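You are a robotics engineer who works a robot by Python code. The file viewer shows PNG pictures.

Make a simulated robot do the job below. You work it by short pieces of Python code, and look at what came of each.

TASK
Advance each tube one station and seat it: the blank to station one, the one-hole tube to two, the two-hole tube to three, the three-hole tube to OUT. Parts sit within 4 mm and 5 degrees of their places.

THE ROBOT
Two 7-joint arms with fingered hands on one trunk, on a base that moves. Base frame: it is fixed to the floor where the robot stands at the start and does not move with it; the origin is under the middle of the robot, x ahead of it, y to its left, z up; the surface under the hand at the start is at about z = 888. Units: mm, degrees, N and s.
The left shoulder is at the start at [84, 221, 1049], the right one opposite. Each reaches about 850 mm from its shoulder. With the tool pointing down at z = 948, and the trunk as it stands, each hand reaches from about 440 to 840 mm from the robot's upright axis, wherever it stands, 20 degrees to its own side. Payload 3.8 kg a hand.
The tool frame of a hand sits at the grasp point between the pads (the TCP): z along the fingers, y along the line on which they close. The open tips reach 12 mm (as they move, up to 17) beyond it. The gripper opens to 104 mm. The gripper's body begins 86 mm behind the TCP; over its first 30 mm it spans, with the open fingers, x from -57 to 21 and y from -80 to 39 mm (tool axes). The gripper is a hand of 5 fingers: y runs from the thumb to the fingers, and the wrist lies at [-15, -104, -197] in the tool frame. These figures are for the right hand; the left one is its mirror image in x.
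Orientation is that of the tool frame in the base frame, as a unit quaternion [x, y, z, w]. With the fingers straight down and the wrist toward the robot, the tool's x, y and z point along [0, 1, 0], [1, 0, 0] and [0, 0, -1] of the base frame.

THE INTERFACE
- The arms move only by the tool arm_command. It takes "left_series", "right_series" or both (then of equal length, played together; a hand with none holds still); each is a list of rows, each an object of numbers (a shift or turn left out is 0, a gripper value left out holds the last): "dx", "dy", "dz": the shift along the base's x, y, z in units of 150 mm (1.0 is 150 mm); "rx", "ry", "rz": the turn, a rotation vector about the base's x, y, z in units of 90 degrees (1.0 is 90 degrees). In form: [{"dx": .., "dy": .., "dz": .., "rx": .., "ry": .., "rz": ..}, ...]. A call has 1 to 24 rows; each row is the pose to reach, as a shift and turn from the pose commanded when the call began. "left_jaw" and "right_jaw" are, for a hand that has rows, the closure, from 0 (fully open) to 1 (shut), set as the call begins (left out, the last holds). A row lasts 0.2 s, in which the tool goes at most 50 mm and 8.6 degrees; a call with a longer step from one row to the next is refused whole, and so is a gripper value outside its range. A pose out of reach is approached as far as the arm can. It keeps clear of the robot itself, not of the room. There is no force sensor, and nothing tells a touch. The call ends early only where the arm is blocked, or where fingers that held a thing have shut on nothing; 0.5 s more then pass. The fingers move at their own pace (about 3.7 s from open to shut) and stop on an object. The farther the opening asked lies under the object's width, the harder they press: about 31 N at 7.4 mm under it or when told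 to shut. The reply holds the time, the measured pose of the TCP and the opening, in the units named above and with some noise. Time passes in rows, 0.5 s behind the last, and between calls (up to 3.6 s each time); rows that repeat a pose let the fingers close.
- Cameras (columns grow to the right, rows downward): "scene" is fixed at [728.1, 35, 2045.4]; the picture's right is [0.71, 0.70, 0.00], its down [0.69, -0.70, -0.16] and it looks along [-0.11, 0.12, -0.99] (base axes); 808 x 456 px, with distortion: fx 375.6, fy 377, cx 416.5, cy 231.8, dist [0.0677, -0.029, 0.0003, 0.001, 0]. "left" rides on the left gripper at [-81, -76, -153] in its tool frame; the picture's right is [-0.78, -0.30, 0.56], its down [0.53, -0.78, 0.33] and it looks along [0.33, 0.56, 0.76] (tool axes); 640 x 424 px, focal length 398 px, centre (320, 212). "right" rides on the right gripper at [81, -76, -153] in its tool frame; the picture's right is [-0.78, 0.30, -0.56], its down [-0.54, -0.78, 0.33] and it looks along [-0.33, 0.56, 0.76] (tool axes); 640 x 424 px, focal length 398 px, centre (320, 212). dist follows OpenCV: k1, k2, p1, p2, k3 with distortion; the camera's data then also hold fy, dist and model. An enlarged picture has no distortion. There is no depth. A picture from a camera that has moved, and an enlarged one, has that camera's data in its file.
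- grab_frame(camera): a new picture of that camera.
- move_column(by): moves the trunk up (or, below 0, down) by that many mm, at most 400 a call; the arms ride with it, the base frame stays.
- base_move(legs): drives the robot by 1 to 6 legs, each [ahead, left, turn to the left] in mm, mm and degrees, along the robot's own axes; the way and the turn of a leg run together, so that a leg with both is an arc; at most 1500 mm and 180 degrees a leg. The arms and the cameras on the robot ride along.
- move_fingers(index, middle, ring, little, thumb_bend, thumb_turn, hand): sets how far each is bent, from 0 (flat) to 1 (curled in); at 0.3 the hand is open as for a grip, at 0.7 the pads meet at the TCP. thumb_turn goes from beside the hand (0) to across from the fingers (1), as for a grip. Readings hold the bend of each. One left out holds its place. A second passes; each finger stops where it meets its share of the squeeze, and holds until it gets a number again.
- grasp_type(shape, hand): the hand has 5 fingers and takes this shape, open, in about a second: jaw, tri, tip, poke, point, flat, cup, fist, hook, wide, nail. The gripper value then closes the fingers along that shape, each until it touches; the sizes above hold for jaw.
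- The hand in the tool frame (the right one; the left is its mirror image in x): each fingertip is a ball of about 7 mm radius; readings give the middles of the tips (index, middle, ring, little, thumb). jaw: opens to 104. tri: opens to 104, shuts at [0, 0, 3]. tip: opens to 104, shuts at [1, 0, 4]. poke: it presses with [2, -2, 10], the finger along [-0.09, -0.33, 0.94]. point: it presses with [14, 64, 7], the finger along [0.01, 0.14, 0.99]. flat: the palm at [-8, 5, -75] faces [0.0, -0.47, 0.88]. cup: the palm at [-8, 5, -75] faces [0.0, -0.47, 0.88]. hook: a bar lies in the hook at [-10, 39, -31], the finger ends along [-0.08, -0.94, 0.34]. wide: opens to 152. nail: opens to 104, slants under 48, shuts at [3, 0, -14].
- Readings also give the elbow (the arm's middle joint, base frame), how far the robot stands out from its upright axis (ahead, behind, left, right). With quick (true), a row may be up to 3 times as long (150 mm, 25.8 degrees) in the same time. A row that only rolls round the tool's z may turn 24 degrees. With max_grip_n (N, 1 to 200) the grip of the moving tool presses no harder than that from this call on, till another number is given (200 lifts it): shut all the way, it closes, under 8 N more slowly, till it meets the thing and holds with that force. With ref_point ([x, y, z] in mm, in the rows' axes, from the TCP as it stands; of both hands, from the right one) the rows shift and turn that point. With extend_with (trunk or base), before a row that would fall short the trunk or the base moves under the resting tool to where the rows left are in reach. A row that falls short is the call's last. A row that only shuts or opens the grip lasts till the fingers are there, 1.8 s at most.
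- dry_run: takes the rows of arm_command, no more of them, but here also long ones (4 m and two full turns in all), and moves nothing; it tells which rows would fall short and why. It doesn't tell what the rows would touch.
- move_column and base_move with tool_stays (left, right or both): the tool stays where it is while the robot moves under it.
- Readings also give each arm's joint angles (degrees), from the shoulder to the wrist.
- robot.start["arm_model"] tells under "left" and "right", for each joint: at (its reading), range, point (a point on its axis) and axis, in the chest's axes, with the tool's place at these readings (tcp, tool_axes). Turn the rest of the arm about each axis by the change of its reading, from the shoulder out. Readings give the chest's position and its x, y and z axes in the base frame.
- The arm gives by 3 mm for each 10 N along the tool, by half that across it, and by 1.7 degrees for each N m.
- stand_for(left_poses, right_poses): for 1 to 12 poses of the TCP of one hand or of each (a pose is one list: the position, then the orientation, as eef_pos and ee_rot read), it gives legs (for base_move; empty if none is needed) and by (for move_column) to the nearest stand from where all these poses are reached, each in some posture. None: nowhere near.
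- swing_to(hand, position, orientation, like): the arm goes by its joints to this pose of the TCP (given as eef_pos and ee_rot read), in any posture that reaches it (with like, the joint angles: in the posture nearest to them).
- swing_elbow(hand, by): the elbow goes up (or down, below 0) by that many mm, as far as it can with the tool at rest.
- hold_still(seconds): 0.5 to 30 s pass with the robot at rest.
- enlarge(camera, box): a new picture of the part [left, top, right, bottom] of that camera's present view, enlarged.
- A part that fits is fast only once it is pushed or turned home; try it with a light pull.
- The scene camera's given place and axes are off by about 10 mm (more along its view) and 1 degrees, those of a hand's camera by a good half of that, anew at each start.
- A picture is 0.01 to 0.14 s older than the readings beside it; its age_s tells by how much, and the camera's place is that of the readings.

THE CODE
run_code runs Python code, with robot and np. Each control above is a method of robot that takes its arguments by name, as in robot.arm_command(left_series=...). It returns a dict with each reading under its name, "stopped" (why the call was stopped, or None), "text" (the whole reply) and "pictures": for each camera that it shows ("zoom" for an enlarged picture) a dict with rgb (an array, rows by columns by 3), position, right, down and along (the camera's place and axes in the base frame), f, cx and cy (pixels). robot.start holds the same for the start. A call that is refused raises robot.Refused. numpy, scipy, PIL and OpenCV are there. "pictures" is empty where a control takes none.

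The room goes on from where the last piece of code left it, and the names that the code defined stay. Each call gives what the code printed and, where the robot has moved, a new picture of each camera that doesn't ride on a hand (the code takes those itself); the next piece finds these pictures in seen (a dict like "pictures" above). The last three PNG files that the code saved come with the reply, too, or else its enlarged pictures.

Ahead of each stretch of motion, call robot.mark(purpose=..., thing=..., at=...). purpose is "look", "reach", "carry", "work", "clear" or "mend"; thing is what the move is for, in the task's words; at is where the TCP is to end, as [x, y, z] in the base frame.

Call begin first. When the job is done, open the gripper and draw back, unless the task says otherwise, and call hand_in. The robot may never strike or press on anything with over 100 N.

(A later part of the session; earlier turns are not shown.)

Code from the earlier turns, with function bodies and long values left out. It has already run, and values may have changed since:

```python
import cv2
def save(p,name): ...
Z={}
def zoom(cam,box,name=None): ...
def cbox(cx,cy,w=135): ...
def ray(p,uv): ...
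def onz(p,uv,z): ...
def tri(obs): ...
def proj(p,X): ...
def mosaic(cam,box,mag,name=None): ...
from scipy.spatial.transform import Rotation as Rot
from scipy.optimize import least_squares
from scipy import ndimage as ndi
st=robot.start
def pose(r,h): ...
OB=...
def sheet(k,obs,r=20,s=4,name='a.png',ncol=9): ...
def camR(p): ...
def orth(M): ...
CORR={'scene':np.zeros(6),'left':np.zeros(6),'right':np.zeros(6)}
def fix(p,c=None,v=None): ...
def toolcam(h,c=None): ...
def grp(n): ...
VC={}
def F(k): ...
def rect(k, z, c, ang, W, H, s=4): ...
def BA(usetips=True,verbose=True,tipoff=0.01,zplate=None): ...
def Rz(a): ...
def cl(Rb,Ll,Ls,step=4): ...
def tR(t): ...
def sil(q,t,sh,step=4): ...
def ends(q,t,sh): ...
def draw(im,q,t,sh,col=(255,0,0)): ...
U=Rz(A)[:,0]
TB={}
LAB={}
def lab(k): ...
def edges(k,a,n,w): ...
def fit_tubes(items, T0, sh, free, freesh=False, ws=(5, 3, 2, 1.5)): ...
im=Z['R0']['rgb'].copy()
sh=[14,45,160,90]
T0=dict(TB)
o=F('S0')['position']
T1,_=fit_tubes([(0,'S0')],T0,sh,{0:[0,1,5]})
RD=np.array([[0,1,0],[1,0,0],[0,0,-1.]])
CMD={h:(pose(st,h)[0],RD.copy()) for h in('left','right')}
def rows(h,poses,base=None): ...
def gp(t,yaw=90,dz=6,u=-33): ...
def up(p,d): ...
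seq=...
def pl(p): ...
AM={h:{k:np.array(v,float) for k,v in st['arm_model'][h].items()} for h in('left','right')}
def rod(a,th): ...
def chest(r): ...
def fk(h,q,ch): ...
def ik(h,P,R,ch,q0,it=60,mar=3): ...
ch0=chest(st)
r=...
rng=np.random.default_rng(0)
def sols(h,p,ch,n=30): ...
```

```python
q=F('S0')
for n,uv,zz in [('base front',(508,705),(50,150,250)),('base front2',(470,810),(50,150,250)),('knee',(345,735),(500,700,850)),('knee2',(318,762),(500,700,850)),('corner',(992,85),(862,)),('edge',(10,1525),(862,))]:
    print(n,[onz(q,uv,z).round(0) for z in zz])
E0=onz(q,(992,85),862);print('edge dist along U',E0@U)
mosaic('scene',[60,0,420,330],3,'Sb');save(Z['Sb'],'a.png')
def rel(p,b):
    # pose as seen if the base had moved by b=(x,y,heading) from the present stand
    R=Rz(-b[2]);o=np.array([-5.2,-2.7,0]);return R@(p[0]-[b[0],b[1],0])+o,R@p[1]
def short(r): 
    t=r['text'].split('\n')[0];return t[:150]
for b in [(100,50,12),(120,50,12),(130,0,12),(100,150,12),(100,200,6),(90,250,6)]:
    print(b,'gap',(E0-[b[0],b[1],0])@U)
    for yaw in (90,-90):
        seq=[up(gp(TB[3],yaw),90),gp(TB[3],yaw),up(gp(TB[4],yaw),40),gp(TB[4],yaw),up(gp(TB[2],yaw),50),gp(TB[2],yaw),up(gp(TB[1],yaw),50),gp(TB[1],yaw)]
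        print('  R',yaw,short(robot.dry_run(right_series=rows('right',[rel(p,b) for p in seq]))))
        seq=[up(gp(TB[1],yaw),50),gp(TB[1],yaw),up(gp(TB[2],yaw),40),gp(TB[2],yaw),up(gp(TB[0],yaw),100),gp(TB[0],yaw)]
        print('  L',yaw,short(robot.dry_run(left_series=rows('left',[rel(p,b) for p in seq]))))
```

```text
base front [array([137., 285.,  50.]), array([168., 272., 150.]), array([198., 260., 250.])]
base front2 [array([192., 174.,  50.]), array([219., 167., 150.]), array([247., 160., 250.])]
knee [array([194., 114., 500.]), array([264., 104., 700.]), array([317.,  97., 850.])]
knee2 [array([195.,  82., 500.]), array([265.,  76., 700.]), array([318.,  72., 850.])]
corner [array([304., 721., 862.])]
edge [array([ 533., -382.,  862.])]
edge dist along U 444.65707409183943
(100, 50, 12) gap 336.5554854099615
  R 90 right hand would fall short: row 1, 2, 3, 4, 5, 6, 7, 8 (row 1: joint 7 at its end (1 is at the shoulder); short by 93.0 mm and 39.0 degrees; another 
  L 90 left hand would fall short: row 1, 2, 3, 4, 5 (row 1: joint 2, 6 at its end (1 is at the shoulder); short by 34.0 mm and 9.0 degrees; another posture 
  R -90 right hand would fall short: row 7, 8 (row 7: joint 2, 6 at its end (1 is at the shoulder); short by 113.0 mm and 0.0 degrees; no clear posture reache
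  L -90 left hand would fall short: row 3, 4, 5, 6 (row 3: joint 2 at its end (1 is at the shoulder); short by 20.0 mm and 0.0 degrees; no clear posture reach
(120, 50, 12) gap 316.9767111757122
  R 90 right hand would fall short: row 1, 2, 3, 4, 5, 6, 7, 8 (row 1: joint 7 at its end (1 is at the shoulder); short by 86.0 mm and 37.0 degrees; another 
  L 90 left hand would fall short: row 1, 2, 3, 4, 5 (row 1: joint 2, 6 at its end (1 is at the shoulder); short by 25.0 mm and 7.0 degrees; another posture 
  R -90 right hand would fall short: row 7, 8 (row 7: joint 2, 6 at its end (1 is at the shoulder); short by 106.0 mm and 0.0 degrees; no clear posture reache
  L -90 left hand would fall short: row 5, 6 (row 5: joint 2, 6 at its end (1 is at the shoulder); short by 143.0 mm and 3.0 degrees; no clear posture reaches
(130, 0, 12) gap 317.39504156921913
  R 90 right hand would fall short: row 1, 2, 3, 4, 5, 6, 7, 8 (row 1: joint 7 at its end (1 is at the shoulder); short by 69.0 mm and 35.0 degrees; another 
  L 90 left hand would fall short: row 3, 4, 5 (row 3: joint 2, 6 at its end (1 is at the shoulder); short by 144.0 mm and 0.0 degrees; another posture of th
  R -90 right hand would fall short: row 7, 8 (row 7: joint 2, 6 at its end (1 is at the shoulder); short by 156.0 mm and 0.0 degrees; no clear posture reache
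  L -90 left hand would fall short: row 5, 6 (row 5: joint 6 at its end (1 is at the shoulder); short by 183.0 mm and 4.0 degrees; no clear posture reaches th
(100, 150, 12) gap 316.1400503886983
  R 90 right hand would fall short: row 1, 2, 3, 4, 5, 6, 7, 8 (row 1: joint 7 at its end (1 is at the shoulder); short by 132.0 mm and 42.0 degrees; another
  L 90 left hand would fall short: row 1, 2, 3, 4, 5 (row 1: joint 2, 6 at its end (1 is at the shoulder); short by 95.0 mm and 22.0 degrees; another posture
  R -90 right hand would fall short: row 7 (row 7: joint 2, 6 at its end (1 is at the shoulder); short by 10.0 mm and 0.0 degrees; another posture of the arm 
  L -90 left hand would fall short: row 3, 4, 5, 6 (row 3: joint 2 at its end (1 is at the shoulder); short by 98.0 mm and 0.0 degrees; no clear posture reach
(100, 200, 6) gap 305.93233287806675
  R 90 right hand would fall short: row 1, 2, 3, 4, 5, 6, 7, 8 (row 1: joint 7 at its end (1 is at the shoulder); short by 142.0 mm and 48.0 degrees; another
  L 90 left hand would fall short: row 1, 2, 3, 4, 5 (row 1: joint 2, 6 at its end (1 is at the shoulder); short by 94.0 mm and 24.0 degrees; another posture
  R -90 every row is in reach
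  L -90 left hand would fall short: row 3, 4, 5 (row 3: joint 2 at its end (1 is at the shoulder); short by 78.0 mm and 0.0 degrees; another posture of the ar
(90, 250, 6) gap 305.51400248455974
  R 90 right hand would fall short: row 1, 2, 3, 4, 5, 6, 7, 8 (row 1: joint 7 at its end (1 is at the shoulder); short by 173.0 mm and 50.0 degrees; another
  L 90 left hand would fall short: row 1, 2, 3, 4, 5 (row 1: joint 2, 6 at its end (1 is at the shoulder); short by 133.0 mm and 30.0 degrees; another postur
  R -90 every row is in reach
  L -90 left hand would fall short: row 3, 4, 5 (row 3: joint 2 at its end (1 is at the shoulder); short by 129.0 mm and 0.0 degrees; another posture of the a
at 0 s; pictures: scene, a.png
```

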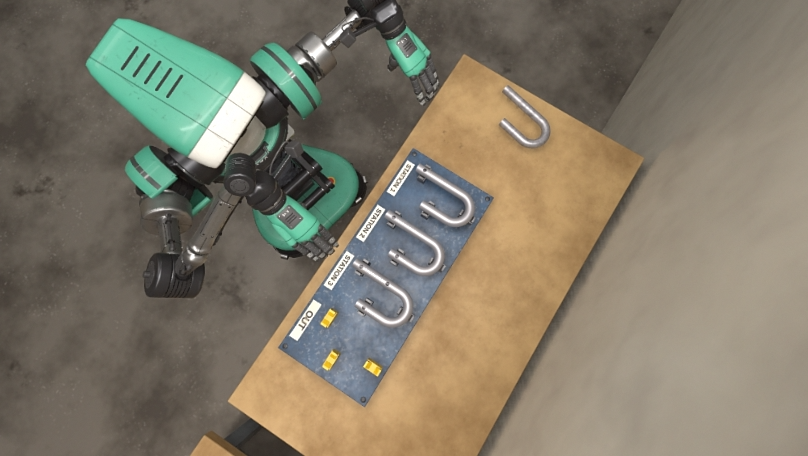

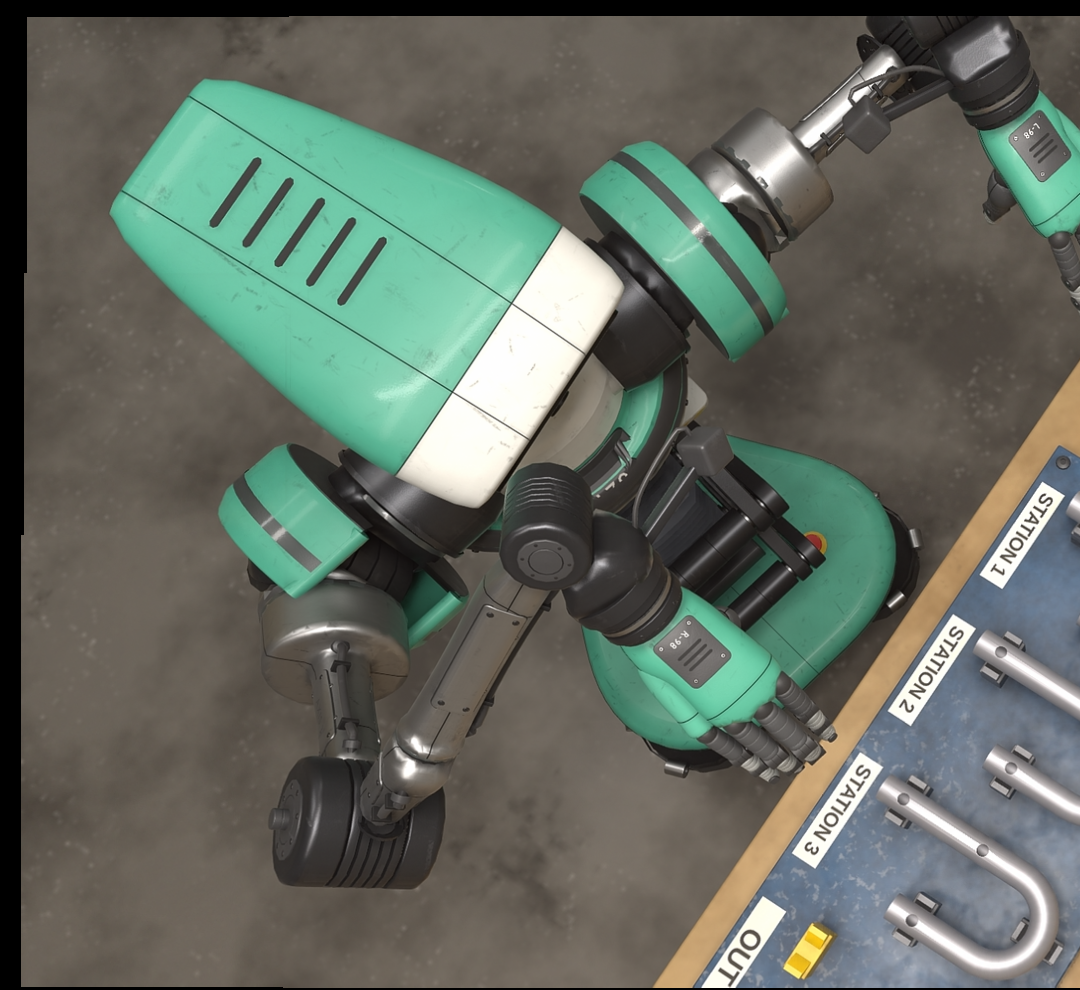

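```python
q=F('L0')
print('foot',[onz(q,uv,z).round(0) for uv in [(1385,1230),(1355,1192),(1290,1195),(1235,1200)] for z in (40,)])
q=F('R0')
print('foot R',[onz(q,uv,z).round(0) for uv in [(757,1160),(762,1132)] for z in (40,)])
for b in [(85,260,6),(80,290,6),(75,320,6),(70,350,6),(80,290,12),(75,320,12),(70,350,12),(60,320,12),(50,350,12),(75,320,0),(65,370,0)]:
    print(b,'gap',(E0-[b[0],b[1],0])@U)
    yaw=-90
    seq=[up(gp(TB[3],yaw),90),gp(TB[3],yaw),up(gp(TB[4],yaw),40),gp(TB[4],yaw),up(gp(TB[4],yaw),60),up(gp(TB[2],yaw),60),gp(TB[2],yaw),gp(TB[3],yaw),up(gp(TB[1],yaw),60),gp(TB[1],yaw),gp(TB[2],yaw)]
    print('  R',yaw,short(robot.dry_run(right_series=rows('right',[rel(p,b) for p in seq]))))
    for yaw in (-90,90):
        seq=[up(gp(TB[0],yaw),100),gp(TB[0],yaw),up(gp(TB[0],yaw),100),up(gp(TB[1],yaw),50),gp(TB[1],yaw)]
        print('  L',yaw,short(robot.dry_run(left_series=rows('left',[rel(p,b) for p in seq]))))
```

```text
foot [array([353., 663.,  40.]), array([391., 675.,  40.]), array([410., 736.,  40.]), array([426., 792.,  40.])]
foot R [array([ 589., -475.,   40.]), array([ 617., -469.,   40.])]
(85, 260, 6) gap 308.3671525409958
  R -90 every row is in reach
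  L -90 every row is in reach
  L 90 left hand would fall short: row 4, 5 (row 4: joint 2, 6 at its end (1 is at the shoulder); short by 202.0 mm and 6.0 degrees; another posture of the a
(80, 290, 6) gap 307.1372155931791
  R -90 every row is in reach
  L -90 left hand would fall short: row 4 (row 4: joint 2 at its end (1 is at the shoulder); short by 6.0 mm and 0.0 degrees; another posture of the arm reach
  L 90 left hand would fall short: row 4, 5 (row 4: joint 2, 6 at its end (1 is at the shoulder); short by 233.0 mm and 7.0 degrees; another posture of the a
(75, 320, 6) gap 305.9072786453625
  R -90 every row is in reach
  L -90 left hand would fall short: row 4, 5 (row 4: joint 2 at its end (1 is at the shoulder); short by 42.0 mm and 1.0 degrees; another posture of the arm r
  L 90 left hand would fall short: row 4, 5 (row 4: joint 2, 6 at its end (1 is at the shoulder); short by 261.0 mm and 8.0 degrees; the last pose is in reac
(70, 350, 6) gap 304.67734169754584
  R -90 every row is in reach
  L -90 left hand would fall short: row 4, 5 (row 4: joint 2 at its end (1 is at the shoulder); short by 79.0 mm and 2.0 degrees; another posture of the arm r
  L 90 left hand would fall short: row 4, 5 (row 4: joint 2, 6 at its end (1 is at the shoulder); short by 297.0 mm and 9.0 degrees; the last pose is in reac
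(80, 290, 12) gap 307.1372155931791
  R -90 every row is in reach
  L -90 left hand would fall short: row 4, 5 (row 4: joint 2 at its end (1 is at the shoulder); short by 92.0 mm and 2.0 degrees; another posture of the arm r
  L 90 left hand would fall short: row 4, 5 (row 4: joint 2, 6 at its end (1 is at the shoulder); short by 297.0 mm and 10.0 degrees; the last pose is in rea
(75, 320, 12) gap 305.9072786453625
  R -90 every row is in reach
  L -90 left hand would fall short: row 4, 5 (row 4: joint 2 at its end (1 is at the shoulder); short by 137.0 mm and 4.0 degrees; the last pose is in reach w
  L 90 left hand would fall short: row 4, 5 (row 4: joint 2, 6 at its end (1 is at the shoulder); short by 330.0 mm and 11.0 degrees; no clear posture reache
(70, 350, 12) gap 304.67734169754584
  R -90 every row is in reach
  L -90 left hand would fall short: row 4, 5 (row 4: joint 2 at its end (1 is at the shoulder); short by 179.0 mm and 5.0 degrees; the last pose is in reach w
  L 90 left hand would fall short: row 4, 5 (row 4: joint 2, 6 at its end (1 is at the shoulder); short by 364.0 mm and 11.0 degrees; no clear posture reache
(60, 320, 12) gap 320.5913593210495
  R -90 every row is in reach
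  L -90 left hand would fall short: row 4, 5 (row 4: joint 2 at its end (1 is at the shoulder); short by 170.0 mm and 5.0 degrees; the last pose is in reach w
  L 90 left hand would fall short: row 4, 5 (row 4: joint 2, 6 at its end (1 is at the shoulder); short by 350.0 mm and 11.0 degrees; no clear posture reache
(50, 350, 12) gap 324.25611593179514
  R -90 every row is in reach
  L -90 left hand would fall short: row 4, 5 (row 4: joint 2 at its end (1 is at the shoulder); short by 236.0 mm and 7.0 degrees; the last pose is in reach w
  L 90 left hand would fall short: row 1, 3, 4, 5 (row 1: joint 2, 6 at its end (1 is at the shoulder); short by 8.0 mm and 2.0 degrees; no clear posture rea
(75, 320, 0) gap 305.9072786453625
  R -90 every row is in reach
  L -90 every row is in reach
  L 90 left hand would fall short: row 4, 5 (row 4: joint 2, 6 at its end (1 is at the shoulder); short by 211.0 mm and 7.0 degrees; another posture of the a
(65, 370, 0) gap 305.48894825185556
  R -90 every row is in reach
  L -90 every row is in reach
  L 90 left hand would fall short: row 4, 5 (row 4: joint 2, 6 at its end (1 is at the shoulder); short by 262.0 mm and 8.0 degrees; another posture of the a
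at 0 s; pictures: scene
```

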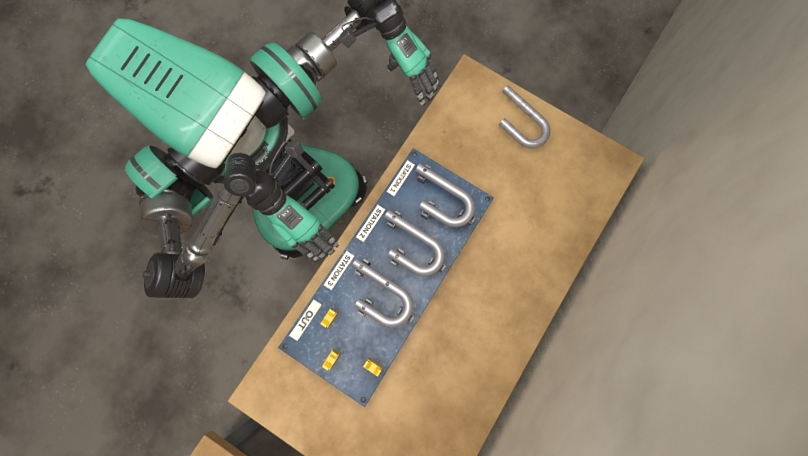

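```python
def okR(b):
    yaw=-90
    seq=[up(gp(TB[3],yaw),90),gp(TB[3],yaw),up(gp(TB[4],yaw),40),gp(TB[4],yaw),up(gp(TB[4],yaw),60),up(gp(TB[2],yaw),60),gp(TB[2],yaw),gp(TB[3],yaw),up(gp(TB[1],yaw),60),gp(TB[1],yaw),gp(TB[2],yaw)]
    return 'every' in robot.dry_run(right_series=rows('right',[rel(p,b) for p in seq]))['text']
def okL(b):
    yaw=-90
    seq=[up(gp(TB[0],yaw),90),gp(TB[0],yaw),up(gp(TB[0],yaw),70),up(gp(TB[1],yaw),45),gp(TB[1],yaw),up(gp(TB[1],yaw),60)]
    return 'every' in robot.dry_run(left_series=rows('left',[rel(p,b) for p in seq]))['text']
for gap in (300,320,340):
  for hd in (-3,0,3):
    s=''
    for y in (240,270,300,330,360):
        x=(444.7-gap-y*U[1])/U[0];s+=' (%d,%d) %s%s'%(x,y,'R' if okR((x,y,hd)) else '-','L' if okL((x,y,hd)) else '-')
    print(gap,hd,s)
from scipy.spatial.transform import Slerp
def lerp(a,b,s): return a[0]+(b[0]-a[0])*s,Rot.from_rotvec(Rot.from_matrix(b[1]@a[1].T).as_rotvec()*s).as_matrix()@a[1]
b=(75,320,0)
for h,seq in [('right',[up(gp(TB[3],-90),90),gp(TB[3],-90),gp(TB[4],-90),gp(TB[2],-90),gp(TB[1],-90)]),('left',[up(gp(TB[0],-90),90),gp(TB[0],-90),up(gp(TB[1],-90),50),gp(TB[1],-90)])]:
    q=np.array(st[h+'_joint angles']);c=CMD[h]
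    for p in seq:
        p=rel(p,b)
        for s in np.linspace(0,1,20):q,e=ik(h,*lerp(c,p,s),ch0,q,mar=0)
        c=p;print(h,q.round(0),round(e,3),fk(h,q,ch0)[2][3]+[b[0],b[1],0])
```

```text
300 -3  (97,240) -L (91,270) RL (85,300) RL (78,330) RL (72,360) RL
300 0  (97,240) RL (91,270) RL (85,300) RL (78,330) RL (72,360) RL
300 3  (97,240) RL (91,270) RL (85,300) RL (78,330) RL (72,360) R-
320 -3  (77,240) -L (71,270) RL (64,300) RL (58,330) RL (52,360) RL
320 0  (77,240) RL (71,270) RL (64,300) RL (58,330) RL (52,360) RL
320 3  (77,240) RL (71,270) RL (64,300) RL (58,330) R- (52,360) R-
340 -3  (56,240) -L (50,270) -L (44,300) RL (38,330) RL (31,360) RL
340 0  (56,240) -L (50,270) RL (44,300) RL (38,330) RL (31,360) R-
340 3  (56,240) RL (50,270) RL (44,300) R- (38,330) R- (31,360) R-
right [ 132.   42. -100.   81. -108.  115.  -75.] 0.0 [ 369.27  -75.46 1151.78]
right [ 125.   46. -103.   88. -110.  108.  -67.] 0.0 [ 369.98  -90.53 1118.22]
right [ 125.   53. -106.   68. -116.   94.  -91.] 0.001 [ 348.07 -115.7  1107.36]
right [ 126.   26. -102.   89.  -98.  115.  -46.] 0.0 [ 416.9    -4.24 1138.76]
right [ 128.   -2. -104.   72.  -84.  115.  -36.] 0.0 [ 427.78  137.32 1157.15]
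left [-28. 125.  35.  64. 155. -91. -94.] 0.0 [ 299.29  772.25 1162.84]
left [-36. 122.  33.  69. 154. -82. -99.] 0.0 [ 302.84  781.81 1135.48]
left [-36. 147.  62.  93. 142. -53. -35.] 0.001 [ 368.6   679.02 1199.79]
left [-40. 146.  60.  96. 139. -47. -36.] 0.0 [ 376.77  681.9  1184.82]
at 0 s; pictures: scene
```

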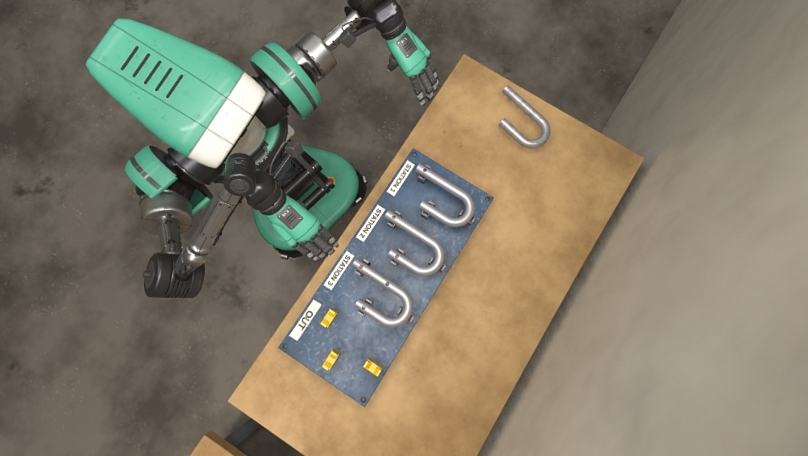

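```python
robot.mark(purpose='reach',thing='the three-hole tube',at=[float(a) for a in gp(TB[3],-90)[0]])
r1=robot.base_move(legs=[[65,302,0]]);print(r1['text'])
mosaic('left',[0,0,640,424],3,'L1');mosaic('right',[0,0,640,424],3,'R1')
save(Z['L1'],'a.png');save(Z['R1'],'b.png')
for k in ('L1','R1'):print(Z[k]['position'],Z[k]['position']-Z[k[0]+'0']['position'])
```

```text
time: 2.5
left_eef_pos: [426.4, 696.8, 1147.3]
left_ee_rot: [0.706, 0.708, -0.001, 0.0]
left_gripper_width: 103.5
left_shape: jaw
left_bend: [0.3, 0.3, 0.3, 0.3, 0.3, 0.97]
left_fingertips: [[-5.4, 58.5, 3.3], [10.2, 58.8, 4.4], [27.8, 59.6, 0.1], [43.0, 57.1, -19.1], [0.2, -58.7, 2.1]]
left_joint angles: [36.9, 91.3, 37.0, 113.3, 100.2, -109.5, 25.6]
left_elbow: [159.5, 815.6, 1080.8]
right_eef_pos: [534.8, 287.6, 1170.5]
right_ee_rot: [0.707, 0.708, -0.001, 0.001]
right_gripper_width: 103.7
right_shape: jaw
right_bend: [0.3, 0.3, 0.3, 0.3, 0.3, 0.97]
right_fingertips: [[5.6, 58.3, 3.4], [-11.0, 58.5, 4.3], [-28.0, 59.0, -0.1], [-42.1, 57.1, -18.9], [-0.2, -59.6, 2.0]]
right_joint angles: [129.2, 20.7, -60.8, 94.4, -101.2, 114.9, -112.0]
right_elbow: [399.2, 5.7, 1180.7]
trunk travel left (down, up): [-139.0, 317.0]
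robot x, y, heading: [64.1, 301.4, -0.2]
stands out: [547.0, 355.0, 577.0, 373.0]
chest position: [107.1, 304.9, 1059.2]
chest axes: [[0.9655, 0.001, -0.2603], [-0.0014, 1.0, -0.0012], [0.2603, 0.0015, 0.9655]]
[ 349.7  614.6 1301.9] [ 61.8 304.7   0.6]
[ 459.   370.  1322.3] [ 63.8 306.3  -0.7]
at 3 s; pictures: scene, a.png, b.png
```

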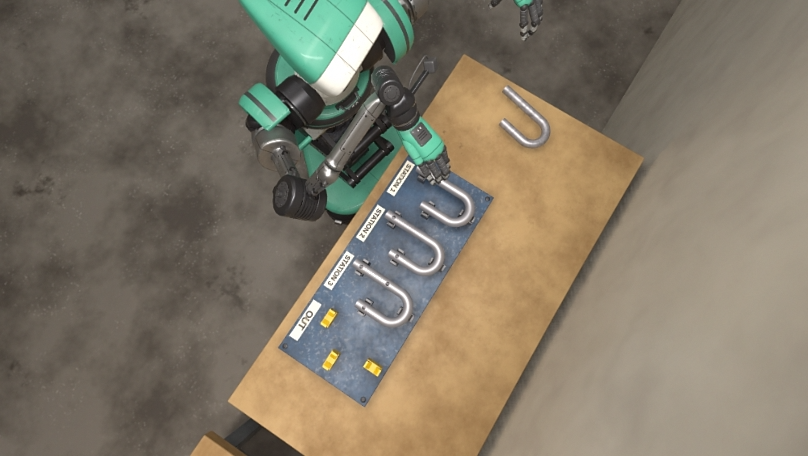

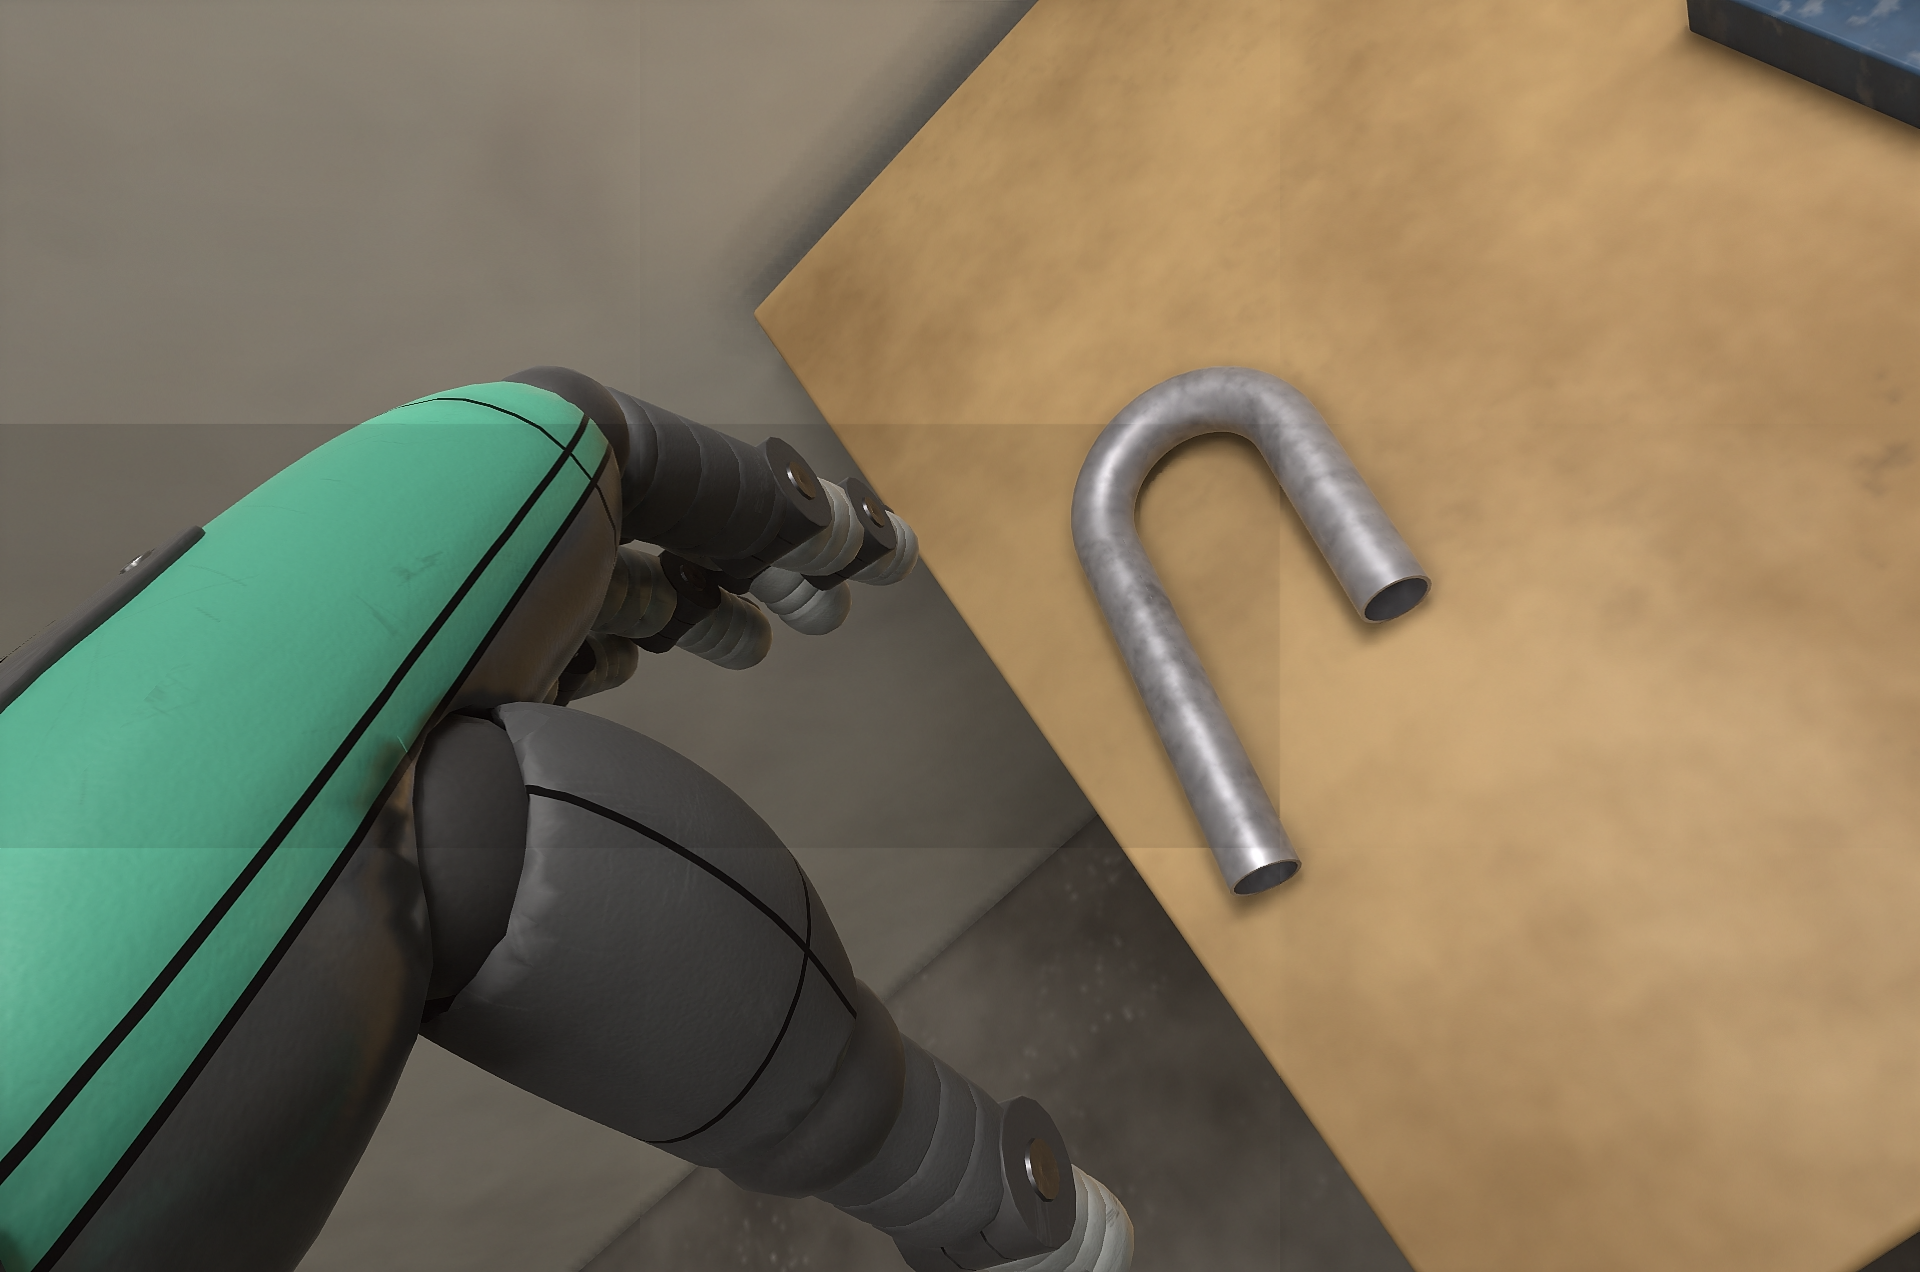

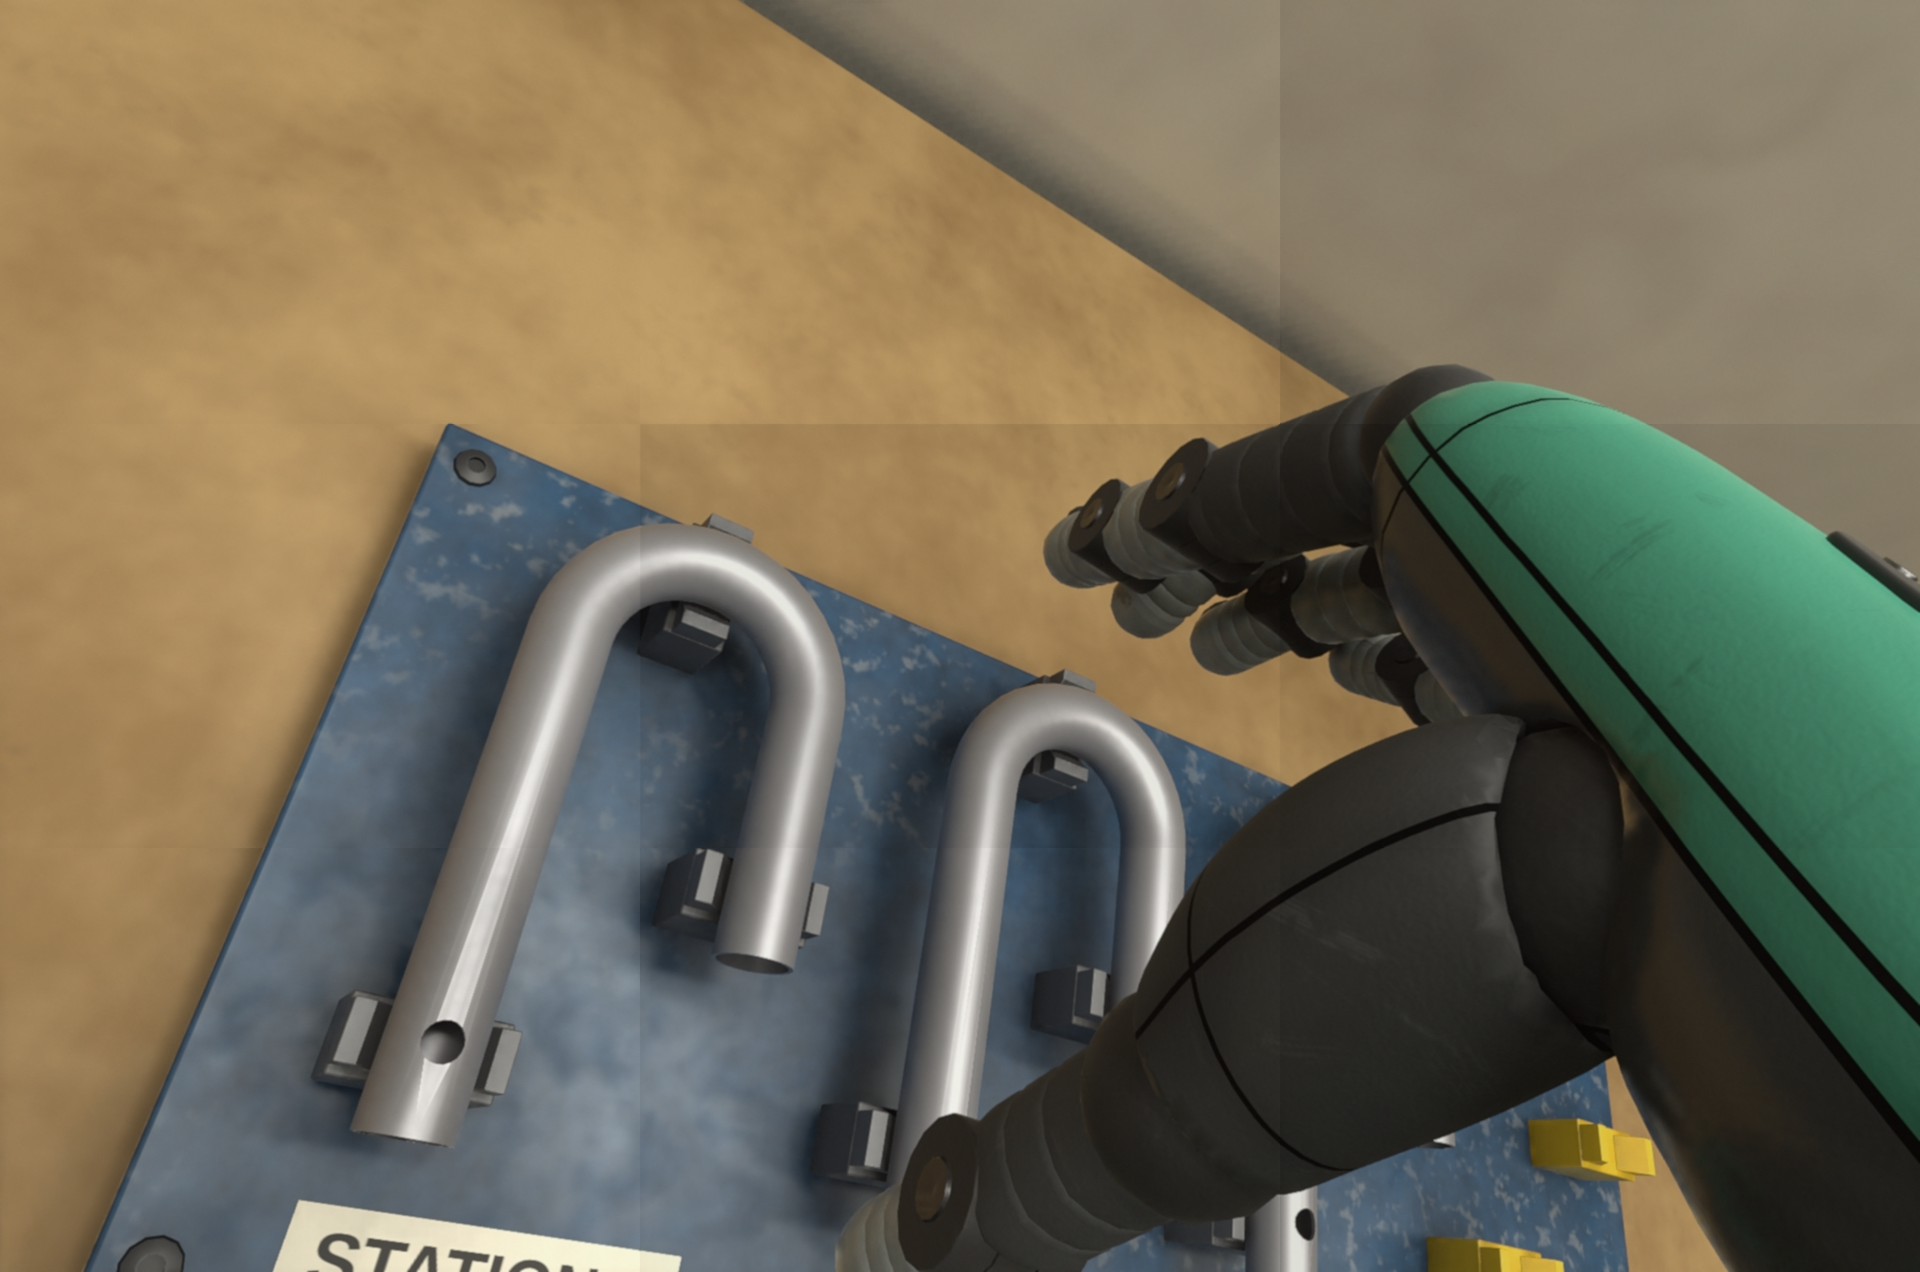

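```python
OB['R1']={'1TL':(298,1200),'1TR':(681,1256),'H1a':(443,1042),'sFL':(476,465),'H3c':(1305,1223)}
C,zs,V,X=BA(True,tipoff=1.5,zplate=2);CORR.update(C);VC.update(V)
T1,_=fit_tubes([(1,'S0'),(2,'S0'),(3,'S0'),(1,'L0'),(2,'R0'),(3,'R0'),(1,'R1')],TB,sh,{i:[0,1,2,3,4,5] for i in (1,2,3)});TB.update(T1);print(T1)
for h in CMD: CMD[h]=(pose(r1,h)[0],Rz(0.1)@RD)
def path(pts,R0,R1,vmax=42,wmax=7.8,rot=(0,1),n=None,ease=(1,1)):
    # Bezier through control points pts, eased; rotation over the fraction rot of the way
    pts=np.array(pts,float);t=np.linspace(0,1,400);from scipy.special import comb
    m=len(pts)-1;B=sum(comb(m,i)*(t**i*(1-t)**(m-i))[:,None]*pts[i] for i in range(m+1))
    return timed(B,R0,R1,vmax,wmax,rot,n,ease)
def timed(B,R0,R1,vmax=42,wmax=7.8,rot=(0,1),n=None,ease=(1,1)):
    L=np.r_[0,np.cumsum(np.linalg.norm(np.diff(B,axis=0),axis=1))];w=Rot.from_matrix(R1@R0.T).as_rotvec()
    for N in ([n] if n else range(2,25)):
        v=np.ones(N);k=np.arange(N)
        if ease[0]:v=np.minimum(v,(k+0.8)/(2.6*ease[0]))
        if ease[1]:v=np.minimum(v,(N-1-k+0.6)/(3*ease[1]))
        s=np.cumsum(v)/v.sum();f=np.clip((s-rot[0])/(rot[1]-rot[0]),0,1)
        if np.diff(np.r_[0,s]).max()*L[-1]<=vmax and np.diff(np.r_[0,f]).max()*np.degrees(np.linalg.norm(w))<=wmax:break
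    return [(np.array([np.interp(a*L[-1],L,B[:,j]) for j in range(3)]),Rot.from_rotvec(w*b).as_matrix()@R0) for a,b in zip(s,f)]
LOG=[]
def go(h,poses,jaw=None,check=True,**kw):
    rw=rows(h,poses)
    if check:
        t=robot.dry_run(**{h+'_series':rw})['text']
        if 'every row' not in t: raise Exception(t)
    a={h+'_series':rw};a.update(kw)
    if jaw is not None:a[h+'_jaw']=jaw
    r=robot.arm_command(**a);CMD[h]=poses[-1];LOG.append(r);show(r,h,len(poses));return r
def show(r,h,n=0):
    P,R=pose(r,h);print('t',r['time'],'rows',n,'stopped',r['stopped'],'pos',P,'err',P-CMD[h][0],'rot err',Rot.from_matrix(R@CMD[h][1].T).as_rotvec(degrees=True),'w',r[h+'_gripper_width'])
    print(' tips',r[h+'_fingertips'],'bend',r[h+'_bend'],'\n q',r[h+'_joint angles'],'elbow',r[h+'_elbow'],'chest',r['chest position'])
G=gp(TB[3],-90);H=up(G,50);P0,R0_=CMD['right']
ps=path([P0,H[0]+[0,0,110],H[0]],R0_,H[1],rot=(0,0.92))
robot.mark(purpose='reach',thing='the three-hole tube',at=[float(a) for a in G[0]])
r=go('right',ps,jaw=0.5);print(list(r['pictures']))
mosaic('right',[0,0,640,424],3,'R2');save(Z['R2'],'b.png');Z['R2']['r']=r
mosaic('scene',[290,180,470,400],5,'S2');save(Z['S2'],'a.png')
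```

```text
S0 rms 2.61 max 11.8 H3c None
L0 rms 5.04 max 15.8 H2a [-0.02 -0.6   0.31  0.    0.02 -0.  ]
R0 rms 7.01 max 26.9 H3c [-0.63  0.02 -2.02  0.25  0.07 -0.98]
R1 rms 43.19 max 131.4 H3c [ 1.03  0.72  1.57 -0.19 -0.01  1.05]
left [ -7.01   4.38   0.66  -0.07   2.01   3.    16.01   4.58 -20.55 -29.16]
right [  3.46  -0.4    0.84  -1.03   6.71   3.95  -1.38   9.13 -36.53  -2.  ]
cost 3834.0375267220784 z [890.4  950.89 885.27] [1.48 1.48 1.75] dz 1.437806767564052 1.2489131348823395
scene [-94.63 -41.55  38.32  -1.88   5.01   0.31] [3.65 4.66 2.96 0.23 0.2  0.15]
left [ 5.65 -5.38 -9.36 -2.37  0.01  0.44] [1.2  1.12 1.56 0.23 0.21 0.16]
right [ 2.58 -1.49  5.2  -1.48 -3.64 -1.34] [1.04 1.02 1.35 0.24 0.18 0.15]
H3c [631.32   3.26 950.58] [1.52 1.14 1.5 ] H1a [492.51 316.95 950.99] pitch 166.51512689527536 11.061008574215059

median res 0.14 385
{1: array([642.91, 305.18, 931.97,  -1.04,   1.33,  12.52]), 2: array([690.07, 130.44, 924.61,  16.14,   5.08,  11.33]), 3: array([719.1 , -37.16, 932.87,  -5.55,  -1.33,  10.24])}
t 6.5 rows 14 stopped None pos [678.2   0.9 986.6] err [-0.42 -0.36 -2.27] rot err [-0.22 -0.13 -0.03] w 51.4
 tips [[6.2, 32.0, 4.6], [-10.9, 32.7, 4.0], [-27.2, 33.7, 0.1], [-42.4, 36.2, -11.7], [0.1, -33.7, 3.3]] bend [0.51, 0.5, 0.5, 0.5, 0.5, 1.0] 
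 q [138.9, 36.7, -118.1, 79.8, -96.9, 104.5, -68.1] elbow [361.3, -71.5, 1175.4] chest [108.4, 303.1, 1059.7]
[]
at 7 s; pictures: scene, b.png, a.png
```

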